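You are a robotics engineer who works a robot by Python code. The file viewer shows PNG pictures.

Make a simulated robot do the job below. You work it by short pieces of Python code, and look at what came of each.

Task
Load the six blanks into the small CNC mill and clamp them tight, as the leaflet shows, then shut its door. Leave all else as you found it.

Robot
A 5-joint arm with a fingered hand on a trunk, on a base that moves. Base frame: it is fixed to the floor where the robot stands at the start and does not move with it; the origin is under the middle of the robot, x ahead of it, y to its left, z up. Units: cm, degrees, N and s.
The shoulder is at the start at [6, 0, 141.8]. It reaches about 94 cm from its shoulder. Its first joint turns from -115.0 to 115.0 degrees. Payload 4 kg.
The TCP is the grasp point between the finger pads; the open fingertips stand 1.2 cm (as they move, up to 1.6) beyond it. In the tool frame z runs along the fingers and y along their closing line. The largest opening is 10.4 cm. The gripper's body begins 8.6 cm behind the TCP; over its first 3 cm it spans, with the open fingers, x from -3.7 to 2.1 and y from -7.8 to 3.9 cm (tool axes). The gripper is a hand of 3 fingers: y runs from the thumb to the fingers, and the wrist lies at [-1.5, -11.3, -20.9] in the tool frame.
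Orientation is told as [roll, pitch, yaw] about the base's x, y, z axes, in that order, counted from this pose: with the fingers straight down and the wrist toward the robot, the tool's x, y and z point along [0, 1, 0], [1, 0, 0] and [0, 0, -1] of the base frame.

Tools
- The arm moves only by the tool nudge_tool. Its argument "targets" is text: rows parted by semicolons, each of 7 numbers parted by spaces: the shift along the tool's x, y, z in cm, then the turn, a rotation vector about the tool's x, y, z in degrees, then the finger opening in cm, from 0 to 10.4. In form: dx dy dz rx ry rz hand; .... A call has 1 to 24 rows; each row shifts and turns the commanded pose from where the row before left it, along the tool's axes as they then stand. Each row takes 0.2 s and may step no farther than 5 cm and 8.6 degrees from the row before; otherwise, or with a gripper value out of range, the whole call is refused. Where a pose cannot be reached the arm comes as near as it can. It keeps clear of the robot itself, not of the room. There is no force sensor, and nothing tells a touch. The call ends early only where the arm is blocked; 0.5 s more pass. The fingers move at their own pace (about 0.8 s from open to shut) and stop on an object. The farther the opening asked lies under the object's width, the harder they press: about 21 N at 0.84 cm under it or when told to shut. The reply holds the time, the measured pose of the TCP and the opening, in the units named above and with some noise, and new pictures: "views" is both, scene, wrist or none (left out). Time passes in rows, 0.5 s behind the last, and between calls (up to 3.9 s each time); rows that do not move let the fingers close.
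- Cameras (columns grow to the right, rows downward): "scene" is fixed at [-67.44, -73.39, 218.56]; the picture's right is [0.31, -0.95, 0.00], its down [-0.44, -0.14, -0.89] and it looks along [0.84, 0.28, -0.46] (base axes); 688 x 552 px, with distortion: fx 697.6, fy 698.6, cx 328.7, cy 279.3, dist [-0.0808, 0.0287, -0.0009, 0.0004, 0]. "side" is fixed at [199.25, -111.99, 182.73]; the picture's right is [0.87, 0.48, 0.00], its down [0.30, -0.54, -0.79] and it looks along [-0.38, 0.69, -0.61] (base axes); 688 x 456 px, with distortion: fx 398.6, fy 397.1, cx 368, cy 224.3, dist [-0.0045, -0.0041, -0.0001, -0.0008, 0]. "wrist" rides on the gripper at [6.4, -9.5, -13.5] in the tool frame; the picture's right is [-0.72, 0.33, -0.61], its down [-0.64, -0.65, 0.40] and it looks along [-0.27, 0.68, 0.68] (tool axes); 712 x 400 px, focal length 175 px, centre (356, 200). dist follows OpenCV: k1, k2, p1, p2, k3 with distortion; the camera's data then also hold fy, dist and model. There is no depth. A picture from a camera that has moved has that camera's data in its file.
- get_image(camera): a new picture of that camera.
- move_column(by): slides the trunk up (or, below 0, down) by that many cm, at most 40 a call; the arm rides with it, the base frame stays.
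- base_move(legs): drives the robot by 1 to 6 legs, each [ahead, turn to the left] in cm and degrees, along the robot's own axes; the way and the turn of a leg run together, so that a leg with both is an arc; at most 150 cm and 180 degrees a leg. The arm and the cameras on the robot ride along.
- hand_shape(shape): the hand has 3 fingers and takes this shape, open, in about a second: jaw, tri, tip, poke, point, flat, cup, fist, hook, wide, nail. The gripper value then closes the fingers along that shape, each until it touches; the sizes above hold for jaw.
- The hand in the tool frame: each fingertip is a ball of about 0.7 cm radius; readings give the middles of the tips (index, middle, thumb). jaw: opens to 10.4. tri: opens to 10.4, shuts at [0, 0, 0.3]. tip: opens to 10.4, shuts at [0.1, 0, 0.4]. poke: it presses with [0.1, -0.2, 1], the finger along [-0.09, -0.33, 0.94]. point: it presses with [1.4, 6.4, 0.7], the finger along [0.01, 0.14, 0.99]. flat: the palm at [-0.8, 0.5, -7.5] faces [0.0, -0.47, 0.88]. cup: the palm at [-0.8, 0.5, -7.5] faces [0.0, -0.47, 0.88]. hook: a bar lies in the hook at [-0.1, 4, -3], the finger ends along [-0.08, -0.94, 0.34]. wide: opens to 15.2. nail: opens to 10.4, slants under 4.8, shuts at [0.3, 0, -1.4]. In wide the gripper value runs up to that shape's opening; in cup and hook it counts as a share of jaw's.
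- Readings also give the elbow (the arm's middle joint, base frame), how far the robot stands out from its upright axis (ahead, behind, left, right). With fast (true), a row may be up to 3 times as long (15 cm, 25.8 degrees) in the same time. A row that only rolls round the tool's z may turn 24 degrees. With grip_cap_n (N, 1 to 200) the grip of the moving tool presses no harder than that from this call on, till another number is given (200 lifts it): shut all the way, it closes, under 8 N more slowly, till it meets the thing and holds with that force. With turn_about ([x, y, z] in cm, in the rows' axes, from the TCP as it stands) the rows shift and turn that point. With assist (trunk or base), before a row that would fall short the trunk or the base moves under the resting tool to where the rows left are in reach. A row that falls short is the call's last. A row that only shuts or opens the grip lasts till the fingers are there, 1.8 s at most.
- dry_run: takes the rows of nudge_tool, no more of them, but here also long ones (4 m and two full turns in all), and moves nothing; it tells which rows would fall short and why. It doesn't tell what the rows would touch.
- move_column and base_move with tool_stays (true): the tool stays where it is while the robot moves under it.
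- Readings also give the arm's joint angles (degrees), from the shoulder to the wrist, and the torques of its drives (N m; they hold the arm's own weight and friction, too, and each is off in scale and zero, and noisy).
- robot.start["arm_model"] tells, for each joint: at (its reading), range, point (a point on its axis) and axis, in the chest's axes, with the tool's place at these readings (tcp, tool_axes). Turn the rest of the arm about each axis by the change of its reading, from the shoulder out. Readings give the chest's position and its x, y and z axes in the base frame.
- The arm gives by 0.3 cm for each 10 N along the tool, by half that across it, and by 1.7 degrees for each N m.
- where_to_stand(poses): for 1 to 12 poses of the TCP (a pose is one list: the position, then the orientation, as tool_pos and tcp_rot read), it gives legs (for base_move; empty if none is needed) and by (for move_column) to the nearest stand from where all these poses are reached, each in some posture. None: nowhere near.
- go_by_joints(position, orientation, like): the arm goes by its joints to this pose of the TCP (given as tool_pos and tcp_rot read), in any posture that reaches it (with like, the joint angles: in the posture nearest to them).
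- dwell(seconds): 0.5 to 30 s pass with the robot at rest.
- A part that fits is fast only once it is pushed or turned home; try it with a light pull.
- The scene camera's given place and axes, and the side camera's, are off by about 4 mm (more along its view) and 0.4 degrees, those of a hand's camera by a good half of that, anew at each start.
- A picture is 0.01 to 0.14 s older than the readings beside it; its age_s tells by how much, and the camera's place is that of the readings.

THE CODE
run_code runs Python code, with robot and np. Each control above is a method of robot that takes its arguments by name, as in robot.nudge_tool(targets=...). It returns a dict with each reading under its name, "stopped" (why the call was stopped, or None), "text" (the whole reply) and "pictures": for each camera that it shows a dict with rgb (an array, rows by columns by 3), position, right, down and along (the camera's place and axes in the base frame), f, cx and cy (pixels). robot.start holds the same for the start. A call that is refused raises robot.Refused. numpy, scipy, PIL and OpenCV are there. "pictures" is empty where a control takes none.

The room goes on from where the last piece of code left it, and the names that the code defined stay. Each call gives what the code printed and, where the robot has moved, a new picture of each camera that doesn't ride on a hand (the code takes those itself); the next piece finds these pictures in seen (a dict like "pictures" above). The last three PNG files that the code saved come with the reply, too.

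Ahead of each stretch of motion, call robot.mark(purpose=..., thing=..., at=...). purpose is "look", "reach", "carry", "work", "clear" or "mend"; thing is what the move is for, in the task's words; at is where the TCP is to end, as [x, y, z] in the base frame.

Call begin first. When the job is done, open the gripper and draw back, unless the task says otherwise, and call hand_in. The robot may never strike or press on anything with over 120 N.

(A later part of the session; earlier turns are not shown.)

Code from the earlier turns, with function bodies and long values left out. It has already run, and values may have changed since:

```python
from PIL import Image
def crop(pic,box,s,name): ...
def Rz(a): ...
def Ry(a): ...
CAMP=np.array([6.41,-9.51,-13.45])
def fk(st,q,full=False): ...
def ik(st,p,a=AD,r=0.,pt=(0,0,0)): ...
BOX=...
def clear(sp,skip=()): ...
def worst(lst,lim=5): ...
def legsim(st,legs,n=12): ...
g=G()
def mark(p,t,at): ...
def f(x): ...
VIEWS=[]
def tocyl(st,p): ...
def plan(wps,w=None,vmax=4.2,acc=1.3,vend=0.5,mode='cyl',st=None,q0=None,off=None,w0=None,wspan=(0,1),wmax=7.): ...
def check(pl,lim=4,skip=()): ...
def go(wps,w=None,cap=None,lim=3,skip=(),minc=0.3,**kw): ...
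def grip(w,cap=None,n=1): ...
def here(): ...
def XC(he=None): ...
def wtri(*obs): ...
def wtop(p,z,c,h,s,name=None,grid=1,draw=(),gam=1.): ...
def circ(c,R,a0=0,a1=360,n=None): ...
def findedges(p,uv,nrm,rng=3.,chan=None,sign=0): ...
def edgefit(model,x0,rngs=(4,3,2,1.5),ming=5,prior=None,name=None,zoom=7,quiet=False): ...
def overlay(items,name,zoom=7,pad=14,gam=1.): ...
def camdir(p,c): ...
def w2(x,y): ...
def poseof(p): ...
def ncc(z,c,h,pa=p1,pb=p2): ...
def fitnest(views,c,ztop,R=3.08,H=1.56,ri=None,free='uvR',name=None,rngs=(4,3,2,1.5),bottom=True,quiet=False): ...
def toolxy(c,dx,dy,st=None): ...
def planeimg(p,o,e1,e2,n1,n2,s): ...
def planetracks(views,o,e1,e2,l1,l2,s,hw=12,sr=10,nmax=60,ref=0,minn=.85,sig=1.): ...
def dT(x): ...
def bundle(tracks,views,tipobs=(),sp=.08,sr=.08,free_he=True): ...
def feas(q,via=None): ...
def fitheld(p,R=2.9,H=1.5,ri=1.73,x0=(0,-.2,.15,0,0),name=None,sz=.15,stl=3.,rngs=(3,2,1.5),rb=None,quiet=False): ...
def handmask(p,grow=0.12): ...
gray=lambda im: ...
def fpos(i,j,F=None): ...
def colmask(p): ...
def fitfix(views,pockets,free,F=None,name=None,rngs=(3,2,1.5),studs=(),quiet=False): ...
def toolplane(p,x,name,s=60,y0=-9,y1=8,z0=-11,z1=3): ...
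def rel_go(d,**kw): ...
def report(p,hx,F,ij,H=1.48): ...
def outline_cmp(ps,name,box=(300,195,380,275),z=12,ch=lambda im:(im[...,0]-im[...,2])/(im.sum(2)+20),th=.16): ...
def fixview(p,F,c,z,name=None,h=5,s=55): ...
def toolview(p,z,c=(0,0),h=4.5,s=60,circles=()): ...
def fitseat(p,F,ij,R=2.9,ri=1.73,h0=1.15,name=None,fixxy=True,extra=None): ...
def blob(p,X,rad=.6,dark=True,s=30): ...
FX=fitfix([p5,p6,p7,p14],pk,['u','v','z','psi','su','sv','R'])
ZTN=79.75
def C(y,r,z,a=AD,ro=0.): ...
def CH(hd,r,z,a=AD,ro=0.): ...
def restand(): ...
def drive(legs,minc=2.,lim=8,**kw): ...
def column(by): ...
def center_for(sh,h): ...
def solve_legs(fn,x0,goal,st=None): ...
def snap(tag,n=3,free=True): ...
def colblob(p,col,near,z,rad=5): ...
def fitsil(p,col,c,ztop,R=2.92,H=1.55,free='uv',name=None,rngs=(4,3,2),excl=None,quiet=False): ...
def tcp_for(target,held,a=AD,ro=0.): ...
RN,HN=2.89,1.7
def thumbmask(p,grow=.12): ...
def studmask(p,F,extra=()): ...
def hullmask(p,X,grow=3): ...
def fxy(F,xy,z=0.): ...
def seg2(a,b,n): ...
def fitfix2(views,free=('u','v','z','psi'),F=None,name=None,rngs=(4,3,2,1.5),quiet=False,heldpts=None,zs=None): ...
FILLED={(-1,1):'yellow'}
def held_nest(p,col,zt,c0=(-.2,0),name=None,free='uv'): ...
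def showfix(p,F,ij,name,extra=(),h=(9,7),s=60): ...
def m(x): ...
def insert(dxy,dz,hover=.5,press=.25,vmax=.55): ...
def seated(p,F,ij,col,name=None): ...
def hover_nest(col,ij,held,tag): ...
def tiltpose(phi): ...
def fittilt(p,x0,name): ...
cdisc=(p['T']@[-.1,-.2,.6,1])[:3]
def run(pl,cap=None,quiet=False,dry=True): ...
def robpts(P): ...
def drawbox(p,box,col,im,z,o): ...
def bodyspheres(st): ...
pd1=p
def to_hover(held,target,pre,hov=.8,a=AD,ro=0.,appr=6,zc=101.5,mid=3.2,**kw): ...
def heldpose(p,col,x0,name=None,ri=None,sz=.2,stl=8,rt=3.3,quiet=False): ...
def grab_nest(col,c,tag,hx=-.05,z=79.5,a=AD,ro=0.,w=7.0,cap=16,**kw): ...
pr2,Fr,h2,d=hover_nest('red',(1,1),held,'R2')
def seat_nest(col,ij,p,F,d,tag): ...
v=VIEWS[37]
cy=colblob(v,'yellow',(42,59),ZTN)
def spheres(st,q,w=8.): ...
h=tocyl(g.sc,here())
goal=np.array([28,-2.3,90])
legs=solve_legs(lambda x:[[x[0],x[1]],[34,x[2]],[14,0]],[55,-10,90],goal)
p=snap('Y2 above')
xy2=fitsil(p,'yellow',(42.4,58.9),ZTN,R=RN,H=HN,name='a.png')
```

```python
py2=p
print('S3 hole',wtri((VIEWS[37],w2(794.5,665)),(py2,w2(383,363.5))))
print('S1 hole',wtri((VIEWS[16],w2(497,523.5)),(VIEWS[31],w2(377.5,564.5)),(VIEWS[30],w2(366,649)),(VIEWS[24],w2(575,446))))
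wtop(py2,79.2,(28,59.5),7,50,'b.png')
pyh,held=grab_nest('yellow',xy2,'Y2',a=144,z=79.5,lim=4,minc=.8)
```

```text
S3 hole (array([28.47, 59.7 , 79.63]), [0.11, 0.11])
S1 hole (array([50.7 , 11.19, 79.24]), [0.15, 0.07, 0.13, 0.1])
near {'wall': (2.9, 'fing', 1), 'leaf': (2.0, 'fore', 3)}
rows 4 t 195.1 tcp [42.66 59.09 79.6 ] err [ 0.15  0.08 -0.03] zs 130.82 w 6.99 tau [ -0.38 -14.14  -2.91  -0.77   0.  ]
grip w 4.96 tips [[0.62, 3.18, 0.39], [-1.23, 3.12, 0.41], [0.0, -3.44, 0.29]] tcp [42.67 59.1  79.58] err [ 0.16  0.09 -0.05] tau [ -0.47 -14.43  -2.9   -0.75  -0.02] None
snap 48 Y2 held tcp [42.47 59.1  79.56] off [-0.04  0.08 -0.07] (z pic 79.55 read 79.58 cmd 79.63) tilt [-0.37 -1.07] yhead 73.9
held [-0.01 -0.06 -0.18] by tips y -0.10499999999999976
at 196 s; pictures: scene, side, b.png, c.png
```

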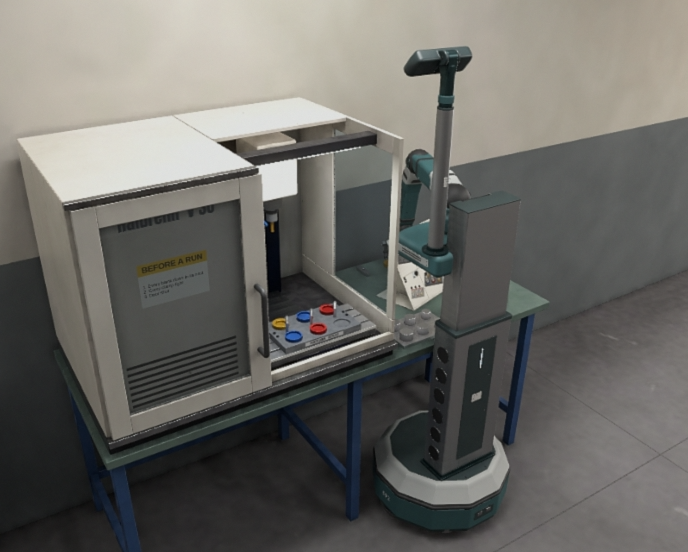

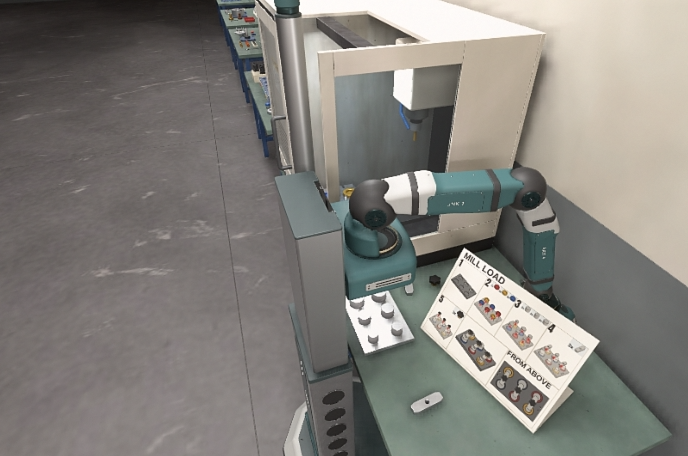

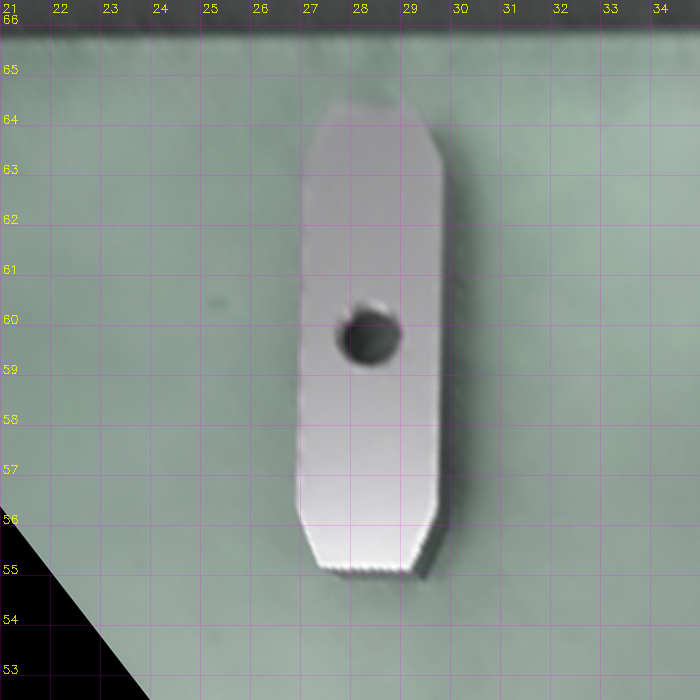

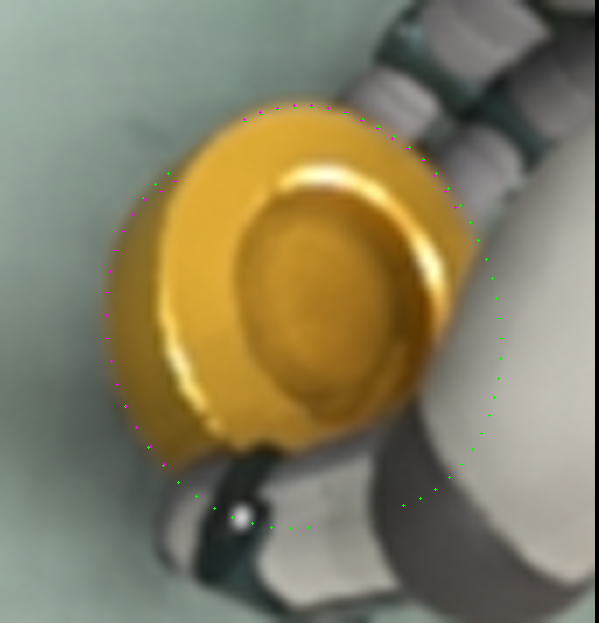

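```python
import inspect
print(g.sc, here(), g.w, g.hold, held)
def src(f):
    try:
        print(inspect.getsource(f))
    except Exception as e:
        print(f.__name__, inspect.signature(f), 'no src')
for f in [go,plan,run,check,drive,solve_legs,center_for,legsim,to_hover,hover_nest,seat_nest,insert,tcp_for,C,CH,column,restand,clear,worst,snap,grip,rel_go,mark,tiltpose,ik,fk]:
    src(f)
print(BOX)
```

```text
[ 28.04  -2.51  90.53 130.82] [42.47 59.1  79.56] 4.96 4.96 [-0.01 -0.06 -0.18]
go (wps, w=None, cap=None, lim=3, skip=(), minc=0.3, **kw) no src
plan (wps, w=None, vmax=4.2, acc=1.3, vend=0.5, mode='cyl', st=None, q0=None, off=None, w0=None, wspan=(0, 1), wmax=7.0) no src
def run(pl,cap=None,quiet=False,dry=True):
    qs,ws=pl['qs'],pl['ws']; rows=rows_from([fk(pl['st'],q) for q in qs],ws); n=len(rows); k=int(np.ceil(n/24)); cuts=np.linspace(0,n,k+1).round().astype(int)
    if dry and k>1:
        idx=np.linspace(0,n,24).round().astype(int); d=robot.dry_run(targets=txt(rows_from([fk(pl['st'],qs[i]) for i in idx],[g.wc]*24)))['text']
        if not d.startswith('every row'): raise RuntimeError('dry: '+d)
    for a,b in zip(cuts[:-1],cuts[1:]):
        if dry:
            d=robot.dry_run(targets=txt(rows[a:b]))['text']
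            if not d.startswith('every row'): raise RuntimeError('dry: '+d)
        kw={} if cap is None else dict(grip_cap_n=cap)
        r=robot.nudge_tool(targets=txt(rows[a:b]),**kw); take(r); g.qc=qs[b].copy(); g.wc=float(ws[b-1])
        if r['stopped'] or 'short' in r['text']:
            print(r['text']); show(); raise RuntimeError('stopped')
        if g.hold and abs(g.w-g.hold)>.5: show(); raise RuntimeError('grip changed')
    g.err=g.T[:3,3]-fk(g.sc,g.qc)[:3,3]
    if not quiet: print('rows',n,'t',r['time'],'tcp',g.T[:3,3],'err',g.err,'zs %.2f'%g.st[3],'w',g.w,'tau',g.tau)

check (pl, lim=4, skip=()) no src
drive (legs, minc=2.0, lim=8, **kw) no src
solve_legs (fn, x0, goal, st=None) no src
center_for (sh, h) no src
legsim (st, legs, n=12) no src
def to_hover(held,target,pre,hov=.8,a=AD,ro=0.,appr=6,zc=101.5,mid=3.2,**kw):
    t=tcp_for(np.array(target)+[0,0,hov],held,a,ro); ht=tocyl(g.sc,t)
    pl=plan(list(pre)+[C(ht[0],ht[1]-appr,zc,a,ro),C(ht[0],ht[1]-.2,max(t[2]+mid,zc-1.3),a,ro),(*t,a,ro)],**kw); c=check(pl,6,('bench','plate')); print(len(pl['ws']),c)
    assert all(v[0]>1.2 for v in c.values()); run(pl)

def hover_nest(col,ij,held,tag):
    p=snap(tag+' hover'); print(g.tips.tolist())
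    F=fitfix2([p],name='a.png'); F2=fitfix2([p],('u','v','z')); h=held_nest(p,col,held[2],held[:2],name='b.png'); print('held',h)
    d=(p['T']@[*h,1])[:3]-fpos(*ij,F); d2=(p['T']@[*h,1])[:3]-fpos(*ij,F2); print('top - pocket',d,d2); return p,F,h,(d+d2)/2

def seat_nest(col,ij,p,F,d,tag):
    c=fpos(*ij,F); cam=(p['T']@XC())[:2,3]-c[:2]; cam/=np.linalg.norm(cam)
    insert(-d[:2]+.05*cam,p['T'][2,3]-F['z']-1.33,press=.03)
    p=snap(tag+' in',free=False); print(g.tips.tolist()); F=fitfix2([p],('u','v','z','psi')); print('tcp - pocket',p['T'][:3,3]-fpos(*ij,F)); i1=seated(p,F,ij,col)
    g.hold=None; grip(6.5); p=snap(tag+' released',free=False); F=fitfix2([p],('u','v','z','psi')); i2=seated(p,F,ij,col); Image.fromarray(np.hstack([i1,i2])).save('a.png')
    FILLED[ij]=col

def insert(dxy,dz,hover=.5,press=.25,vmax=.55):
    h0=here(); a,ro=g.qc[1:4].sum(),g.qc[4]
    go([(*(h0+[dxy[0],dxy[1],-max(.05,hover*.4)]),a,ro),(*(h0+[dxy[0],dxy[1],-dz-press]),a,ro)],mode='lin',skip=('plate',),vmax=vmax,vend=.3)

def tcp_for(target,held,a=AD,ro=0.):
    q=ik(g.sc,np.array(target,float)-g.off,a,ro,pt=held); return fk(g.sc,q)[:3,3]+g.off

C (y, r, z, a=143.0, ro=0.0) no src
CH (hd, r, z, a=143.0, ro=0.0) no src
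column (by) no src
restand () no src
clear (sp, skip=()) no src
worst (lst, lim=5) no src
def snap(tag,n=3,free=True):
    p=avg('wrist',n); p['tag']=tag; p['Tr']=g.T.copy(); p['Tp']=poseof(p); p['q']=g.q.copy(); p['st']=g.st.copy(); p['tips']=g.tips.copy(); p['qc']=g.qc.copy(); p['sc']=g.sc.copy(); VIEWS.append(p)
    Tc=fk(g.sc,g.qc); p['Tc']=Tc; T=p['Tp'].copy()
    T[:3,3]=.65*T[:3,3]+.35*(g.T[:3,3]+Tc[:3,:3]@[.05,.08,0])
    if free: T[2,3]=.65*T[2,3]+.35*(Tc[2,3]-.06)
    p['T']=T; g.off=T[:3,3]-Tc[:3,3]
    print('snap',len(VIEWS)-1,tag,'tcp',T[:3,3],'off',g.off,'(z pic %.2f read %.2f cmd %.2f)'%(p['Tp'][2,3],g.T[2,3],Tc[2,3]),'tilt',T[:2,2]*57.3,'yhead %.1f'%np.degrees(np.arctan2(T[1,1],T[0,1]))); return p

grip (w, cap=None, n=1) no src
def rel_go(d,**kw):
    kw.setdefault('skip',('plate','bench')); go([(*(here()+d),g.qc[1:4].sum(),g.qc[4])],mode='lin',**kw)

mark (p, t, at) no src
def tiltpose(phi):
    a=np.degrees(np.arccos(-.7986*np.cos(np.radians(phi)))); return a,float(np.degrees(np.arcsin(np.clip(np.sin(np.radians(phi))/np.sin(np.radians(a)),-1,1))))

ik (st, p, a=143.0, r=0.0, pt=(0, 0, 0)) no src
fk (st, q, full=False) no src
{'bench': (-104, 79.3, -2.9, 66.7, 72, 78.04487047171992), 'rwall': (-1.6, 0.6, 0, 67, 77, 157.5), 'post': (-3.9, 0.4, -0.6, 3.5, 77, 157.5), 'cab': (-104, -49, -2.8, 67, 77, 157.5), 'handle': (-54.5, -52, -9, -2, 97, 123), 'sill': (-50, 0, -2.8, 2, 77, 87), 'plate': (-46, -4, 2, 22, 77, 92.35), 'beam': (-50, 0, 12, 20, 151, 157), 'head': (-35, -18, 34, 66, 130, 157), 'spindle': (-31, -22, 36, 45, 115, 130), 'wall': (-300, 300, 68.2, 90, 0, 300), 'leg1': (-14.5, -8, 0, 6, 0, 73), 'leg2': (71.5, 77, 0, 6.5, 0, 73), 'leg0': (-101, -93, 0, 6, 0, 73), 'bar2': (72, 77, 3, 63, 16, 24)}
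at 196 s; pictures: none, as the robot has not moved
```

```python
for c in ['scene','side','wrist']:
    r=robot.get_image(camera=c); Image.fromarray(r['pictures'][c]['rgb']).save(c+'.png')
print(g.qc, g.st, tocyl(g.sc,here()))
for nm,wps in [('rev',[(42.45,59.05,83,144,0),(42.2,58.6,95,144,0),(40.5,54,106,144,0),C(-10,42,111,144,0)])]:
    pl=plan(wps); print(nm,len(pl['ws']),check(pl,8))
goalL=center_for((-48,-42),8); print(goalL)
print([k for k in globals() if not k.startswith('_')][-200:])
```

```text
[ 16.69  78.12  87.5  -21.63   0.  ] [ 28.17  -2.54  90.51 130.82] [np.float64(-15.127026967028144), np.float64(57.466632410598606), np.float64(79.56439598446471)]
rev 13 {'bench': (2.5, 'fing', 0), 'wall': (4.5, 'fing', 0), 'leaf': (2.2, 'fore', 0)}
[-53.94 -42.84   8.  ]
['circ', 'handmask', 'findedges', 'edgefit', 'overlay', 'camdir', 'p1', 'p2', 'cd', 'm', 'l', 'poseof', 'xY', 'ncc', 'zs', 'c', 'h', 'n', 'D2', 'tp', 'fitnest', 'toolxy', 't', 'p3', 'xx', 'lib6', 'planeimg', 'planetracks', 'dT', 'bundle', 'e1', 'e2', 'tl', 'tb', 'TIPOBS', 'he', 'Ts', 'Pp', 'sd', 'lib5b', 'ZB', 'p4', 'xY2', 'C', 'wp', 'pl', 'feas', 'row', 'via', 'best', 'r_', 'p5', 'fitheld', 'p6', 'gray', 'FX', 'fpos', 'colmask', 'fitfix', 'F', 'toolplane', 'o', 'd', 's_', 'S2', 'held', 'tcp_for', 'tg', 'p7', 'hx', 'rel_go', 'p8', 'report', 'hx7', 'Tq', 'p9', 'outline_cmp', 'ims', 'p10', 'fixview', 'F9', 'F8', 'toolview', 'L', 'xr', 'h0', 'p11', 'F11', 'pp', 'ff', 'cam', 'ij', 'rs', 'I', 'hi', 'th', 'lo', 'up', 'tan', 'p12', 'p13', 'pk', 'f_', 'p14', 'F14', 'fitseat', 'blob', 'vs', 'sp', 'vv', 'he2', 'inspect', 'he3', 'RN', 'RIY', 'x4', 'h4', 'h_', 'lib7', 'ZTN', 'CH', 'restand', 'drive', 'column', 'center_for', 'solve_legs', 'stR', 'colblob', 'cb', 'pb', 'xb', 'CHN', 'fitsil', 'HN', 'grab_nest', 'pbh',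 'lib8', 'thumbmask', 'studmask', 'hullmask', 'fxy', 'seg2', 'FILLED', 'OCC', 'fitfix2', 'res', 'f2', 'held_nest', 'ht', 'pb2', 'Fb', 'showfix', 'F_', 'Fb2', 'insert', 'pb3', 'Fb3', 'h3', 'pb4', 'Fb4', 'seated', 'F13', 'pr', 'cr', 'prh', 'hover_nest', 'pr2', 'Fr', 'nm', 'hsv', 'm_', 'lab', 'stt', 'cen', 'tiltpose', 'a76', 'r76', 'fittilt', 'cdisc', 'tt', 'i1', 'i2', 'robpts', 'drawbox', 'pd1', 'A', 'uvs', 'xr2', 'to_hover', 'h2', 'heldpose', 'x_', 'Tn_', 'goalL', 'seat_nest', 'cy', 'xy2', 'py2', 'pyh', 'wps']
at 196 s; pictures: scene.png, side.png, wrist.png
```

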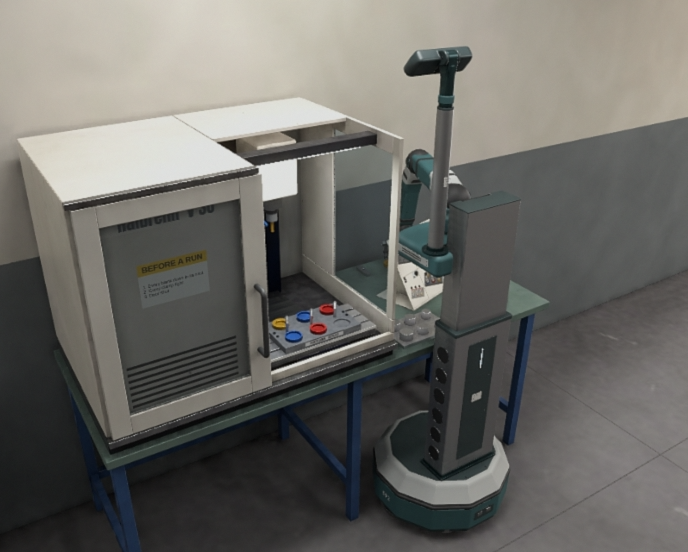

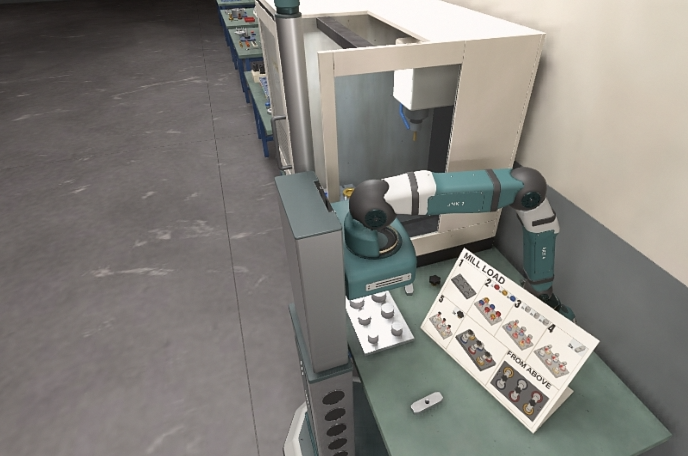

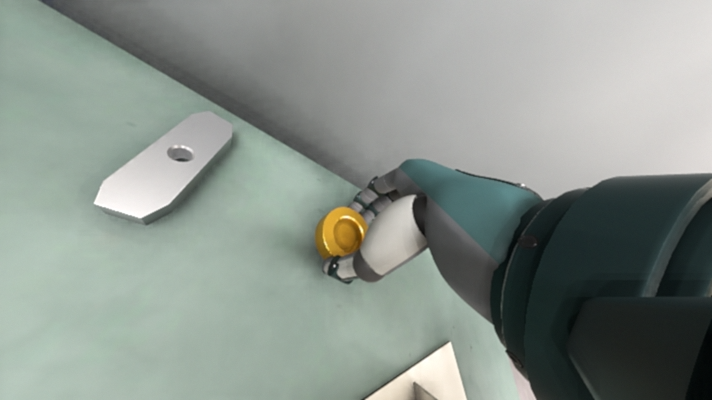

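```python
mark('carry','yellow nest',fpos(1,-1)+[0,0,1.4])
pl=plan([(42.45,59.05,83,144,0),(42.2,58.6,95,144,0),(40.5,54,106,144,0),C(-10,42,111,144,0)],acc=.9)
for q in pl['qs']:
    print(fk(pl['st'],q)[:3,3], check(dict(pl,qs=[q,q],ws=[5]),8) if False else '')
print(check(pl,8)); run(pl)
p=snap('Y2 lifted'); Image.fromarray(p['rgb']).save('a.png')
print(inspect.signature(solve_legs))
```

```text
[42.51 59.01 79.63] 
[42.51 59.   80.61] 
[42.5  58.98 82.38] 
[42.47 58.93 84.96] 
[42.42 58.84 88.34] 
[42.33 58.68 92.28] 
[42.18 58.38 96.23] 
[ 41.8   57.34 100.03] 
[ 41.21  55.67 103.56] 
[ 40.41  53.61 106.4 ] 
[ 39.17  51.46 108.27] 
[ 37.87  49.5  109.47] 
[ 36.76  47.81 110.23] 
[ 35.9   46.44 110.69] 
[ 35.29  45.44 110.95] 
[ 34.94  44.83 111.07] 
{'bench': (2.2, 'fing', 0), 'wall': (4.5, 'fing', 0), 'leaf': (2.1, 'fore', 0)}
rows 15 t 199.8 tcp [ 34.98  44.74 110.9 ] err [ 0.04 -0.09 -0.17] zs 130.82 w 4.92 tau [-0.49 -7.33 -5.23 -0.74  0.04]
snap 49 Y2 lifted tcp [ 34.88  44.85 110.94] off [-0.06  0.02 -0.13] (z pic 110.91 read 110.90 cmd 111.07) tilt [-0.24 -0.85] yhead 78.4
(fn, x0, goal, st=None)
at 200 s; pictures: scene, side, a.png
```

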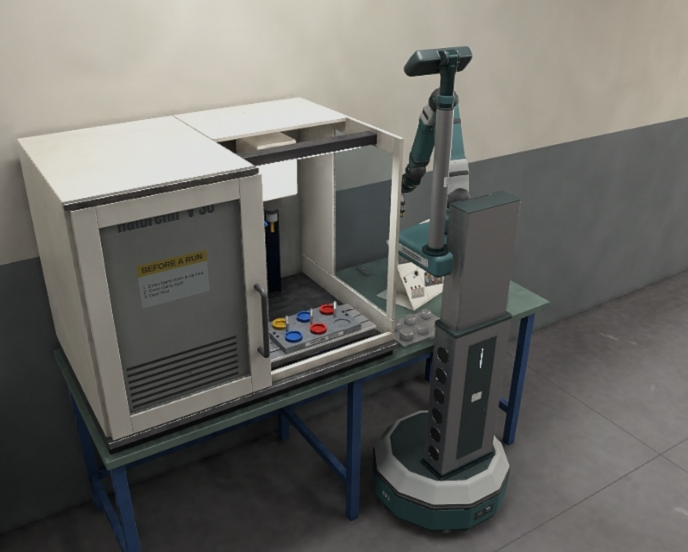

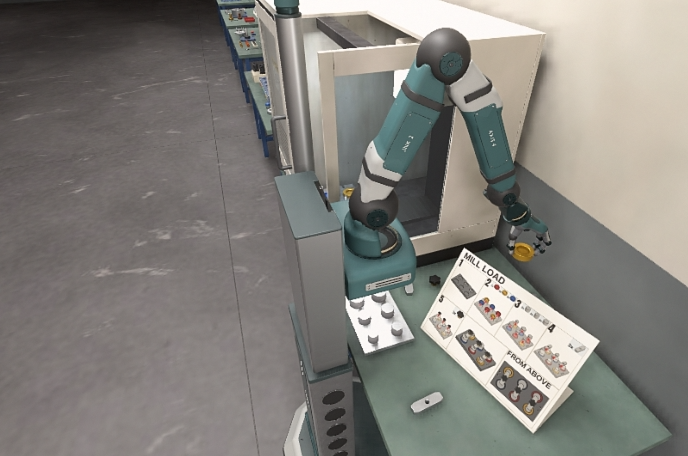

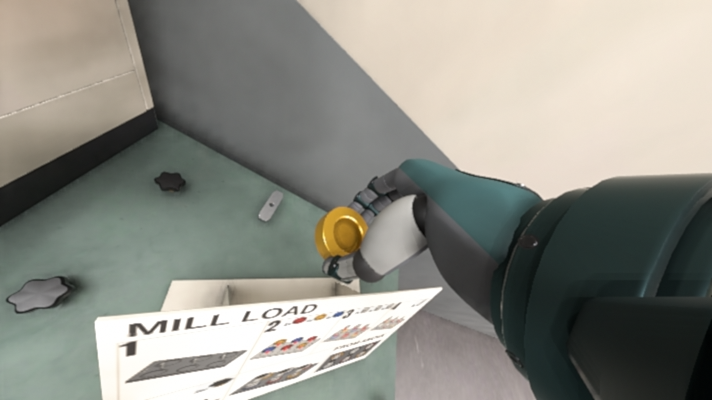

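```python
restand(); print(g.sc)
for a0 in [14,18,22,26]:
  for b in [30,36,42]:
    fn=lambda x:[[-a0,0],[-b,x[0]],[x[1],x[2]]]
    try:
        legs=solve_legs(fn,[-85,-60,5],goalL)
    except Exception as e:
        print(e); continue
    sts=legsim(g.sc,legs)
    res=worst([clear(spheres(s,g.qc)+bodyspheres(s)) if False else None for s in sts]) if False else None
    print(a0,b,np.round(legs,1).tolist())
import dis
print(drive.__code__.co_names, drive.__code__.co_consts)
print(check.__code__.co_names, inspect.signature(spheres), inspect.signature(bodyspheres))
```

```text
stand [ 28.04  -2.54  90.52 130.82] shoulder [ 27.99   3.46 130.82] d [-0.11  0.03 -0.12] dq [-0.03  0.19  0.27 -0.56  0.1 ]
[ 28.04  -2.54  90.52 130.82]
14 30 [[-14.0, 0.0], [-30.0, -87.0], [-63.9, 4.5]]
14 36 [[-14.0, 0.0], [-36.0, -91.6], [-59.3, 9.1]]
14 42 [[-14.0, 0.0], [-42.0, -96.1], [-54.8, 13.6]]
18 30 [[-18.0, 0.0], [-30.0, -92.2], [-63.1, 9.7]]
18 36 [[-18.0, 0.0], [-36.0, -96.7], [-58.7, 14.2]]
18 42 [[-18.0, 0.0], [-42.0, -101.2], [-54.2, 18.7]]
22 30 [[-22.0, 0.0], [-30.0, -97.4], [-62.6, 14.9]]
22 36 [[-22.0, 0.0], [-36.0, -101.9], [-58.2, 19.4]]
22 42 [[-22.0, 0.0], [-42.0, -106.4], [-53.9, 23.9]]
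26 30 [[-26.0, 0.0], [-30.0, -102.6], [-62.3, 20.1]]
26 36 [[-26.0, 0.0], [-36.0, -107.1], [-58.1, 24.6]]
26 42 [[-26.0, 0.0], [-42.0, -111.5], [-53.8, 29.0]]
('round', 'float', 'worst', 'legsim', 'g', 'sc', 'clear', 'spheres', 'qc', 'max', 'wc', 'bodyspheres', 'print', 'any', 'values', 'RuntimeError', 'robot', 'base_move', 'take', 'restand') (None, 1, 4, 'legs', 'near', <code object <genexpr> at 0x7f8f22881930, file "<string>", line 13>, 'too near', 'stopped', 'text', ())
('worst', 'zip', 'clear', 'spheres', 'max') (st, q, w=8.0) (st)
at 200 s; pictures: none, as the robot has not moved
```

```python
def dchk(legs,q=None,st=None,lim=8):
    q=g.qc if q is None else q; st=g.sc if st is None else st
    return worst([clear(spheres(s,q,max(g.wc,5))+bodyspheres(s)) for s in legsim(st,legs)],lim)
for a0 in [14,18,22]:
  for b in [30,36,42]:
    fn=lambda x:[[-a0,0],[-b,x[0]],[x[1],x[2]]]
    legs=solve_legs(fn,[-85,-60,5],goalL)
    try: print(a0,b,np.round(legs,1).tolist(),dchk(legs))
    except Exception as e: print(e); print(type(spheres(g.sc,g.qc)),type(bodyspheres(g.sc))); break
```

```text
14 30 [[-14.0, 0.0], [-30.0, -87.0], [-63.9, 4.5]] {'bench': (3.9, 'col', 0), 'rwall': (3.3, 'chest', 0), 'post': (3.6, 'chest', 5), 'leg1': (3.9, 'base', 1), 'leaf': (6.1, 'fing', 6)}
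14 36 [[-14.0, 0.0], [-36.0, -91.6], [-59.3, 9.1]] {'bench': (3.9, 'col', 0), 'rwall': (3.3, 'chest', 0), 'post': (3.6, 'chest', 5), 'leg1': (3.9, 'base', 1), 'leaf': (6.1, 'fing', 6)}
14 42 [[-14.0, 0.0], [-42.0, -96.1], [-54.8, 13.6]] {'bench': (3.9, 'col', 0), 'rwall': (3.3, 'chest', 0), 'post': (3.6, 'chest', 5), 'leg1': (3.9, 'base', 1), 'leaf': (6.1, 'fing', 6)}
18 30 [[-18.0, 0.0], [-30.0, -92.2], [-63.1, 9.7]] {'bench': (4.2, 'col', 0), 'rwall': (3.3, 'chest', 0), 'post': (3.6, 'chest', 3), 'leg1': (3.9, 'base', 0), 'leaf': (6.1, 'fing', 5)}
18 36 [[-18.0, 0.0], [-36.0, -96.7], [-58.7, 14.2]] {'bench': (4.2, 'col', 0), 'rwall': (3.3, 'chest', 0), 'post': (3.6, 'chest', 3), 'leg1': (3.9, 'base', 0), 'leaf': (6.1, 'fing', 5)}
18 42 [[-18.0, 0.0], [-42.0, -101.2], [-54.2, 18.7]] {'bench': (4.2, 'col', 0), 'rwall': (3.3, 'chest', 0), 'post': (3.6, 'chest', 3), 'leg1': (3.9, 'base', 0), 'leaf': (6.1, 'fing', 5)}
22 30 [[-22.0, 0.0], [-30.0, -97.4], [-62.6, 14.9]] {'bench': (4.6, 'col', 0), 'rwall': (3.4, 'chest', 2), 'post': (3.6, 'chest', 2), 'leg1': (3.9, 'base', 0), 'leaf': (6.1, 'fing', 4)}
22 36 [[-22.0, 0.0], [-36.0, -101.9], [-58.2, 19.4]] {'bench': (4.6, 'col', 0), 'rwall': (3.4, 'chest', 2), 'post': (3.6, 'chest', 2), 'leg1': (3.9, 'base', 0), 'leaf': (6.1, 'fing', 4)}
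22 42 [[-22.0, 0.0], [-42.0, -106.4], [-53.9, 23.9]] {'bench': (4.6, 'col', 0), 'rwall': (3.4, 'chest', 2), 'post': (3.6, 'chest', 2), 'leg1': (3.9, 'base', 0), 'leaf': (6.1, 'fing', 4)}
at 200 s; pictures: none, as the robot has not moved
```

```python
for zs in [130.8,127,124]:
    st=np.array([*goalL,zs]); 
    q=ik(st,fpos(1,-1)+[0,0,1.4],144,0); ht=tocyl(st,fpos(1,-1)+[0,0,1.4]); print(zs,q,ht)
    sv=g.sc; g.sc=st
    try:
        t=fpos(1,-1)+[0,0,2.3]
        pl=plan([C(15,40,108,144),C(ht[0]-8,ht[1]-12,103,144),C(ht[0],ht[1]-6,101.5,144),C(ht[0],ht[1]-.2,100.2,144),(*t,144,0)]); print(len(pl['ws']),check(pl,8,('bench','plate')))
    finally: g.sc=sv
print([ (v['tag'],np.round(v['sc'],1).tolist()) for v in VIEWS if 'sc' in v and 'hover' in v['tag']])
```

```text
130.8 [-46.99  57.34  99.33 -12.67   0.  ] [np.float64(48.44652352668879), np.float64(59.05948883548316), np.float64(93.80000000000001)]
18 {'sill': (8.0, 'thumb', 17)}
127 [-46.99  51.86 101.84  -9.7    0.  ] [np.float64(48.44652352668879), np.float64(59.05948883548316), np.float64(93.80000000000001)]
18 {'sill': (8.0, 'thumb', 17)}
124 [-46.99  47.66 103.34  -7.01   0.  ] [np.float64(48.44652352668879), np.float64(59.05948883548316), np.float64(93.80000000000001)]
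18 {'sill': (8.0, 'thumb', 17)}
[('B1 hover', [20.4, -47.9, 74.8, 124.0]), ('R1 hover', [20.4, -47.9, 74.8, 124.0]), ('R1 hover', [20.4, -47.9, 74.8, 124.0]), ('B2 hover', [10.8, -51.3, 57.9, 130.9]), ('R2 hover', [-53.4, -44.6, 9.5, 130.9])]
at 200 s; pictures: none, as the robot has not moved
```

```python
legs=solve_legs(lambda x:[[-14,0],[-30,x[0]],[x[1],x[2]]],[-85,-60,5],goalL)
drive(legs)
print(g.sc, here(), g.w)
t=tcp_for(fpos(1,-1)+[0,0,HN+.8],held,144,0); ht=tocyl(g.sc,t); print(ht, tocyl(g.sc,here()))
pl=plan([C(15,41,108,144),C(ht[0]-8,ht[1]-13,103,144),C(ht[0],ht[1]-6,101.5,144),C(ht[0],ht[1]-.2,100.2,144),(*t,144,0)]); print(len(pl['ws']),check(pl,10,('bench','plate')))
```

```text
legs [[-14.0, 0.0], [-30.0, -87.0], [-63.9, 4.5]] near {'bench': (3.9, 'col', 0), 'rwall': (3.3, 'chest', 0), 'post': (3.6, 'chest', 5), 'leg1': (3.9, 'base', 1), 'leaf': (6.1, 'fing', 6)}
stand [-53.59 -43.3    7.81 130.91] shoulder [-47.65 -42.48 130.91] d [-0.11  0.06 -0.1 ] dq [-0.13  0.19  0.17 -0.46  0.1 ]
[-53.59 -43.3    7.81 130.91] [ -5.76 -44.14 111.11] 4.9
[np.float64(49.18372762429334), np.float64(59.33128384397691), np.float64(94.7147641918235)] [np.float64(-10.074682725267877), np.float64(41.92361933512301), np.float64(111.1099166928411)]
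18 {'post': (8.2, 'palm', 15), 'rwall': (9.6, 'palm', 17), 'sill': (8.0, 'thumb', 17)}
at 208 s; pictures: scene, side
```

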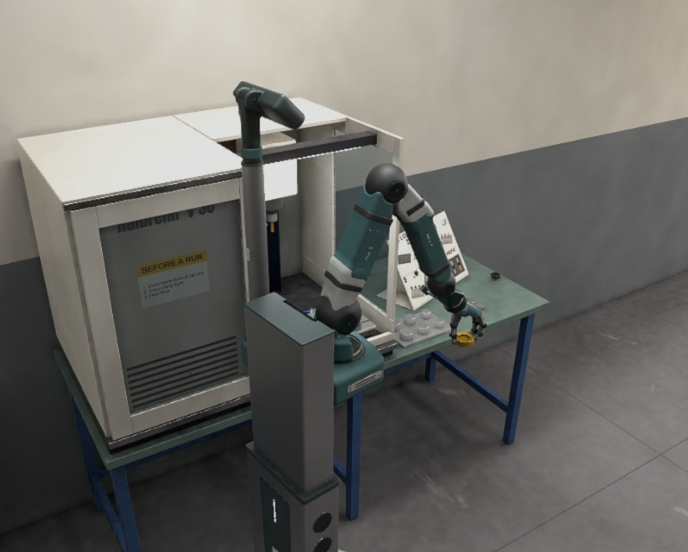

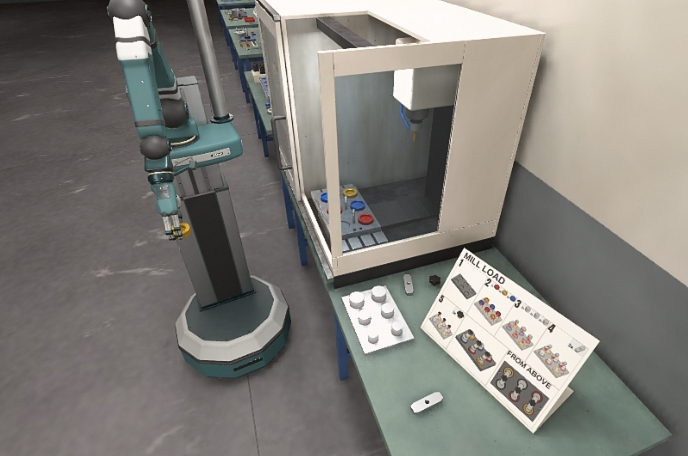

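```python
to_hover(held,fpos(1,-1)+[0,0,HN],[C(20,42,108,144),C(ht[0]-7,ht[1]-12,103,144)],a=144)
p,F,h,d=hover_nest('yellow',(1,-1),held,'Y2')
```

```text
18 {}
rows 18 t 212.2 tcp [-15.17   7.56  94.66] err [ 0.16  0.28 -0.1 ] zs 130.98 w 4.89 tau [ -0.32 -13.92  -5.03  -0.91   0.02]
snap 50 Y2 hover tcp [-15.3    7.66  94.67] off [ 0.03  0.39 -0.09] (z pic 94.65 read 94.66 cmd 94.76) tilt [-0.57 -0.87] yhead 55.7
[[0.62, 3.18, 0.39], [-1.1, 3.08, 0.31], [-0.03, -3.36, 0.33]]
fix {'u': -25.08, 'v': 11.84, 'z': 92.56, 'psi': 0.6}
fix {'u': -25.05, 'v': 11.84, 'z': 92.56}
held [ 0.07 -0.09 -0.18]
top - pocket [-0.03  0.42  2.29] [-0.04  0.46  2.3 ]
at 212 s; pictures: scene, side, a.png, b.png
```

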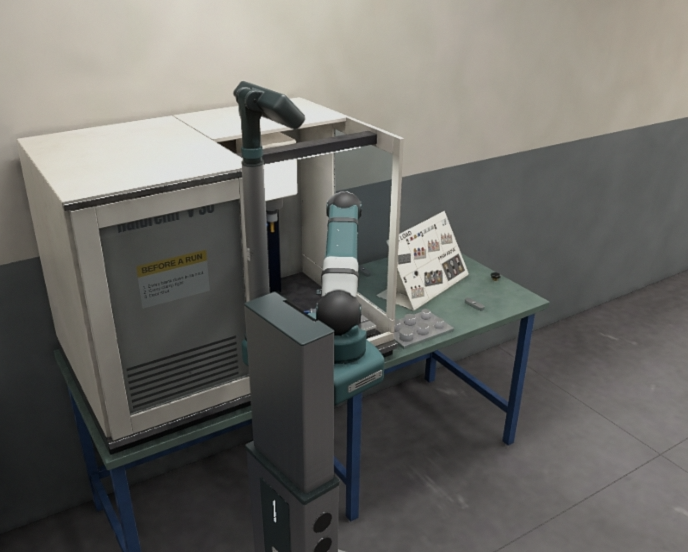

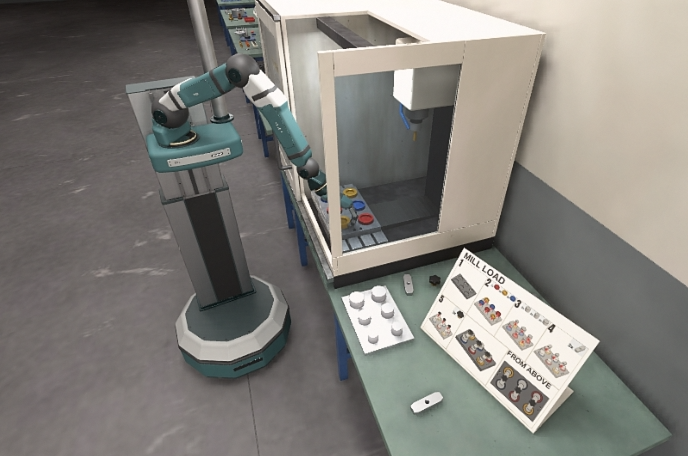

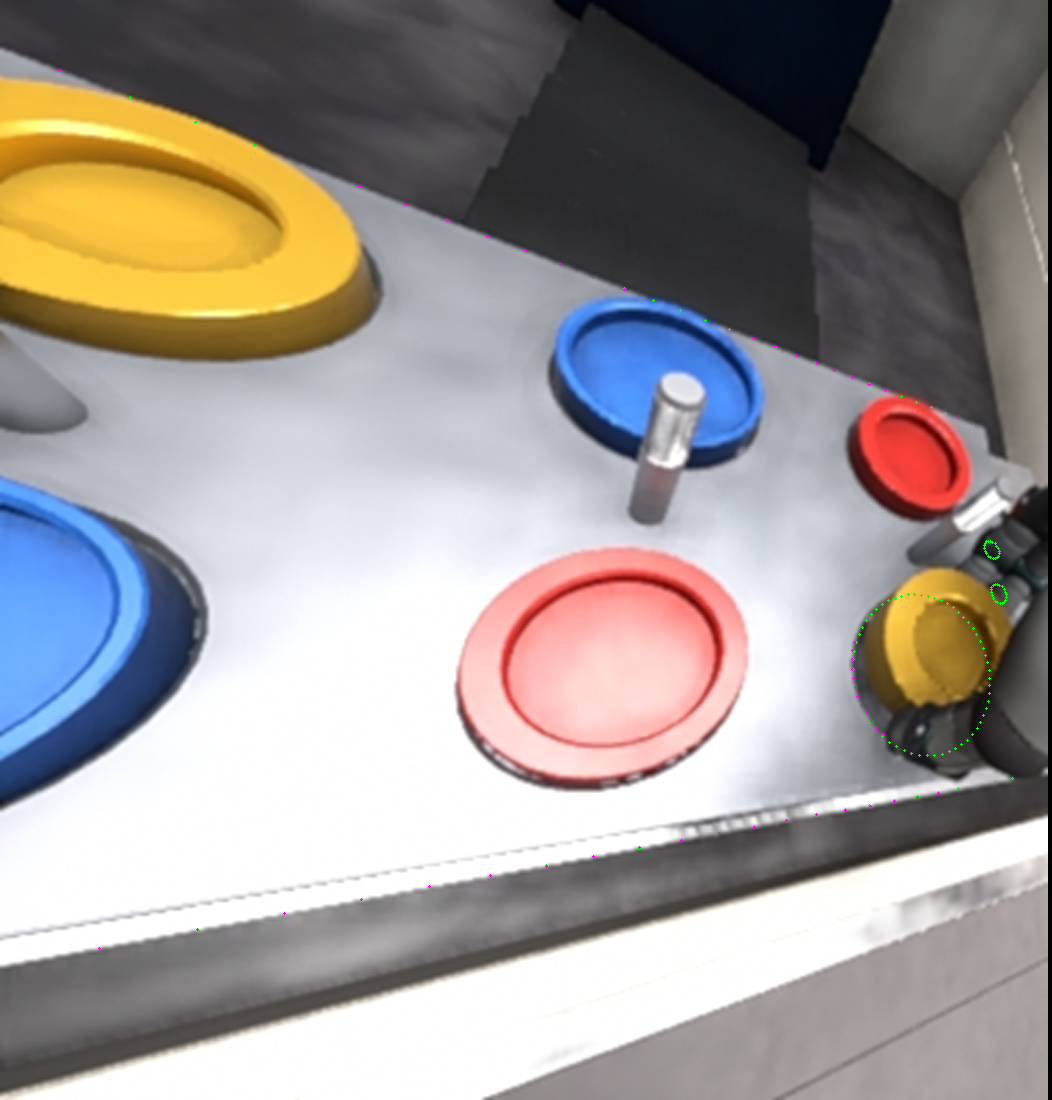

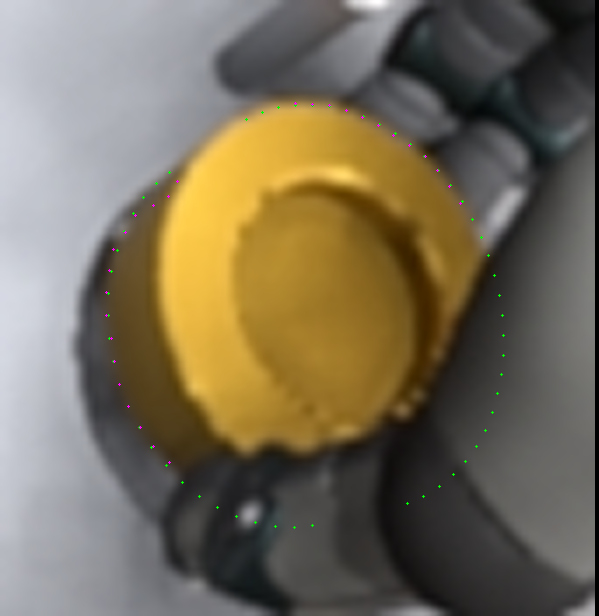

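```python
seat_nest('yellow',(1,-1),p,F,d,'Y2')
```

```text
rows 3 t 213.2 tcp [-15.23   7.01  93.86] err [ 0.11  0.19 -0.1 ] zs 130.98 w 4.89 tau [ -0.25 -11.98  -2.78   0.15  -0.05]
snap 51 Y2 in tcp [-15.25   7.17  93.82] off [ 0.09  0.35 -0.14] (z pic 93.79 read 93.86 cmd 93.96) tilt [-0.4  -0.85] yhead 55.6
[[0.62, 3.18, 0.39], [-1.1, 3.08, 0.31], [-0.03, -3.36, 0.33]]
fix {'u': -25.1, 'v': 11.77, 'z': 92.57, 'psi': 0.55}
tcp - pocket [0.14 0.03 1.25]
far rim height if centred 1.47 [-0.  0.]
grip w 6.67 tips [[0.66, 4.26, 0.42], [-1.09, 3.87, 0.39], [0.03, -4.04, 0.36]] tcp [-15.29   6.94  93.88] err [ 0.05  0.13 -0.08] tau [ -0.13 -12.88  -4.22  -0.41  -0.04] None
snap 52 Y2 released tcp [-15.37   7.08  93.84] off [-0.02  0.27 -0.12] (z pic 93.82 read 93.88 cmd 93.96) tilt [-0.4  -0.82] yhead 55.7
fix {'u': -35.15, 'v': 11.6, 'z': 92.64, 'psi': 0.69}
far rim height if centred 1.12 [0.3  0.25]
at 214 s; pictures: scene, side, a.png
```

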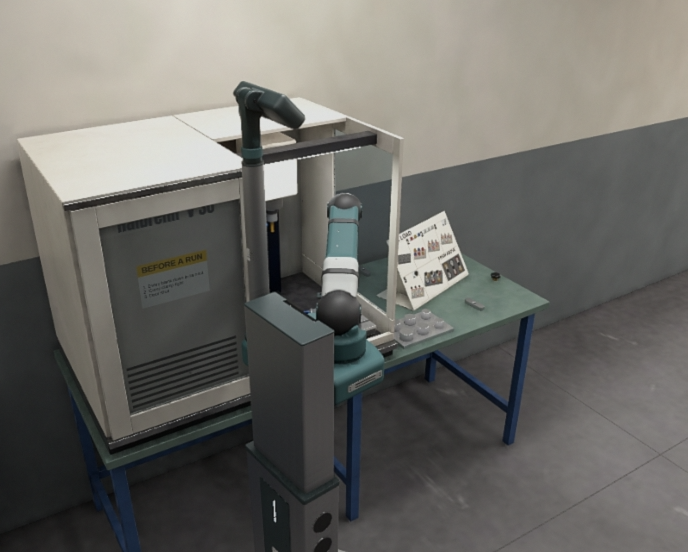

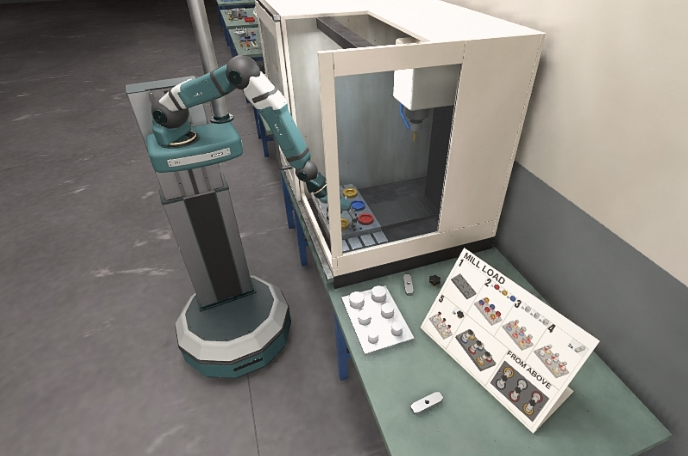

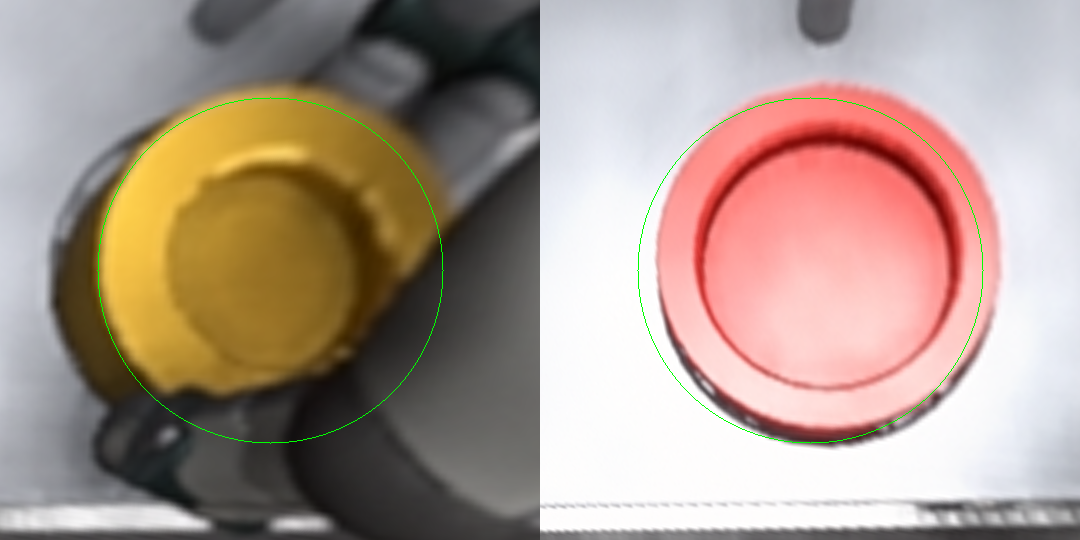

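```python
Fy=dict(FX); Fy.update(u=-25.1,v=11.77,z=92.57,psi=.55)
pa,pb_=VIEWS[51],VIEWS[52]
Fy2=dict(Fy); dd=pb_['T'][:3,3]-pa['T'][:3,3]; print(dd)
i1=seated(pa,Fy,(1,-1),'yellow'); i2=seated(pb_,Fy,(1,-1),'yellow'); Image.fromarray(np.hstack([i1,i2])).save('a.png')
Image.fromarray(np.hstack([np.array(Image.fromarray(v['rgb'][170:300,270:400]).resize((650,650),Image.BICUBIC)) for v in (pa,pb_)])).save('b.png')
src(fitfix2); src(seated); print(FX)
```

```text
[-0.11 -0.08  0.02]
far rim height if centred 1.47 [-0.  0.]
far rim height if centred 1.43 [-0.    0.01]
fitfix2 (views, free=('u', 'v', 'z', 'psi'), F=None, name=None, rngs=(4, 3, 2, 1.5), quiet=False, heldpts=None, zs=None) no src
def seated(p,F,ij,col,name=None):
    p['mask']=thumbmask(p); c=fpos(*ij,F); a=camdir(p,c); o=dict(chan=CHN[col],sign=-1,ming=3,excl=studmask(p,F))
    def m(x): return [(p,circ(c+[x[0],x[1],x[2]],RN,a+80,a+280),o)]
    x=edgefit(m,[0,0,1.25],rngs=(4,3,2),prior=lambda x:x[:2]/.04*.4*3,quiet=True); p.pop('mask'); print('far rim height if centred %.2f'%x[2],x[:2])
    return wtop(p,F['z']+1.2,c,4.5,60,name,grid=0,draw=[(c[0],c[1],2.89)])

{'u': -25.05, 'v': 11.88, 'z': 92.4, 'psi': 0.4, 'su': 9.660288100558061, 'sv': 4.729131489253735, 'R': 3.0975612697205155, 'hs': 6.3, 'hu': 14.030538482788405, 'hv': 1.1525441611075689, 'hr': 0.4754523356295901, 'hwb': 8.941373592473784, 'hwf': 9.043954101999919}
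at 214 s; pictures: a.png, b.png
```

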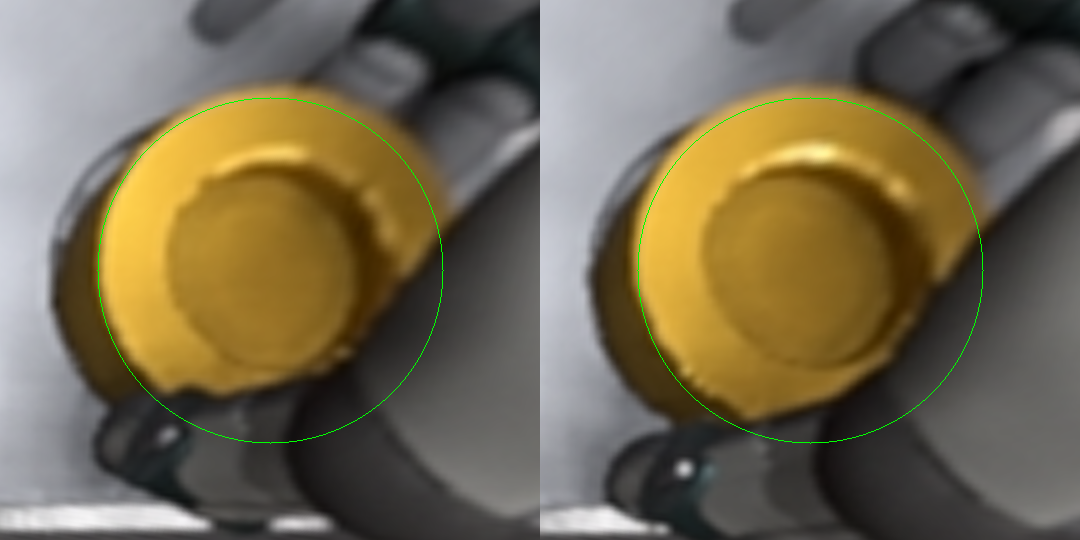

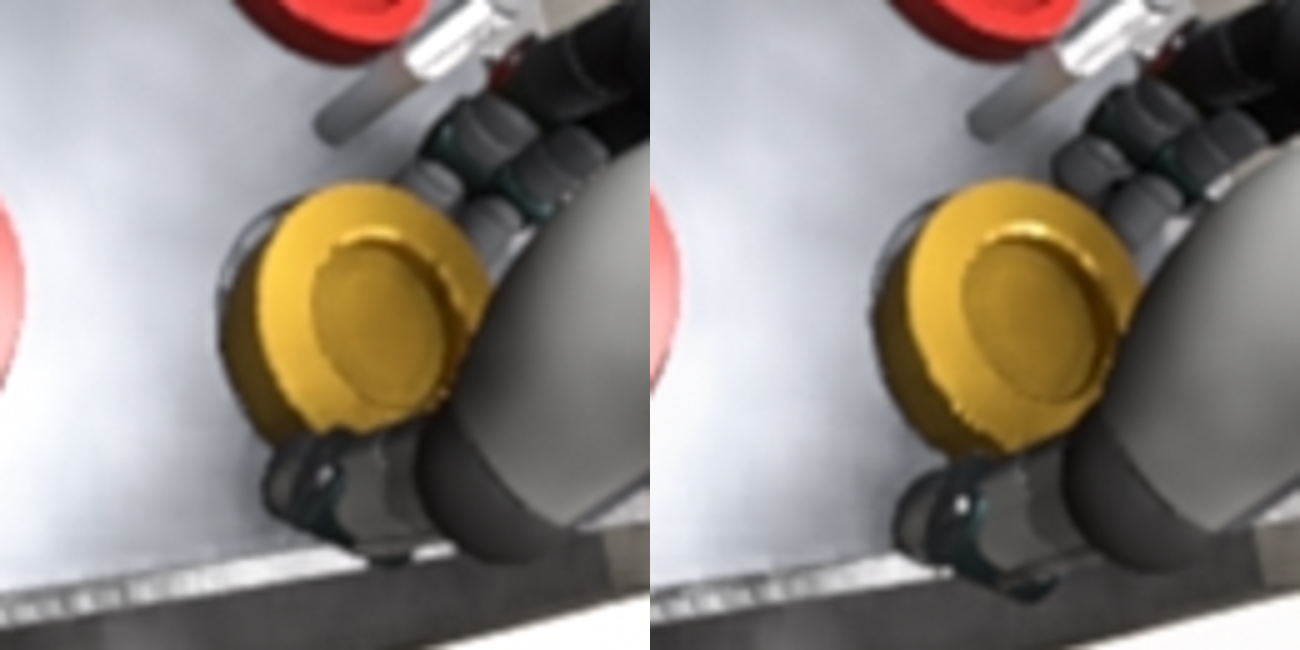

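```python
p=snap('Y2 released b',n=6,free=False)
for ij,col in FILLED.items():
    try:
        c=fpos(*ij,Fy); x=fitsil(p,col,c[:2],Fy['z']+1.22,RN,1.2) if False else None
    except Exception as e: print(e)
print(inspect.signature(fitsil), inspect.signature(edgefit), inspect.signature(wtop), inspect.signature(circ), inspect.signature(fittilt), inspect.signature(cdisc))
wtop(p,Fy['z']+1.22,[-21,12],11,50,'a.png',grid=0,draw=[(*fpos(*ij,Fy)[:2],2.89) for ij in FILLED])
wtop(p,Fy['z'],[-21,12],11,50,'b.png',grid=0,draw=[(*fpos(*ij,Fy)[:2],3.1) for ij in FILLED]+[(*fpos(i,0,Fy)[:2],.4) for i in (0,1)])
print((p['T']@XC())[:3,3])
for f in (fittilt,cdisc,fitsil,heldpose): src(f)
```

```text
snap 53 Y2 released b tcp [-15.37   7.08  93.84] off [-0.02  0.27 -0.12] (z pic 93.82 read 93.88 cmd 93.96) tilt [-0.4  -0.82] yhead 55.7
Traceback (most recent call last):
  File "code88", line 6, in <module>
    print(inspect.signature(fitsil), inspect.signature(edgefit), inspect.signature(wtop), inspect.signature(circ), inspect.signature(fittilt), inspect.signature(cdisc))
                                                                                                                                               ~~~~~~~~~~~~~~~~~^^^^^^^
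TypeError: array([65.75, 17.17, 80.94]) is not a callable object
at 214 s; pictures: none, as the robot has not moved
```

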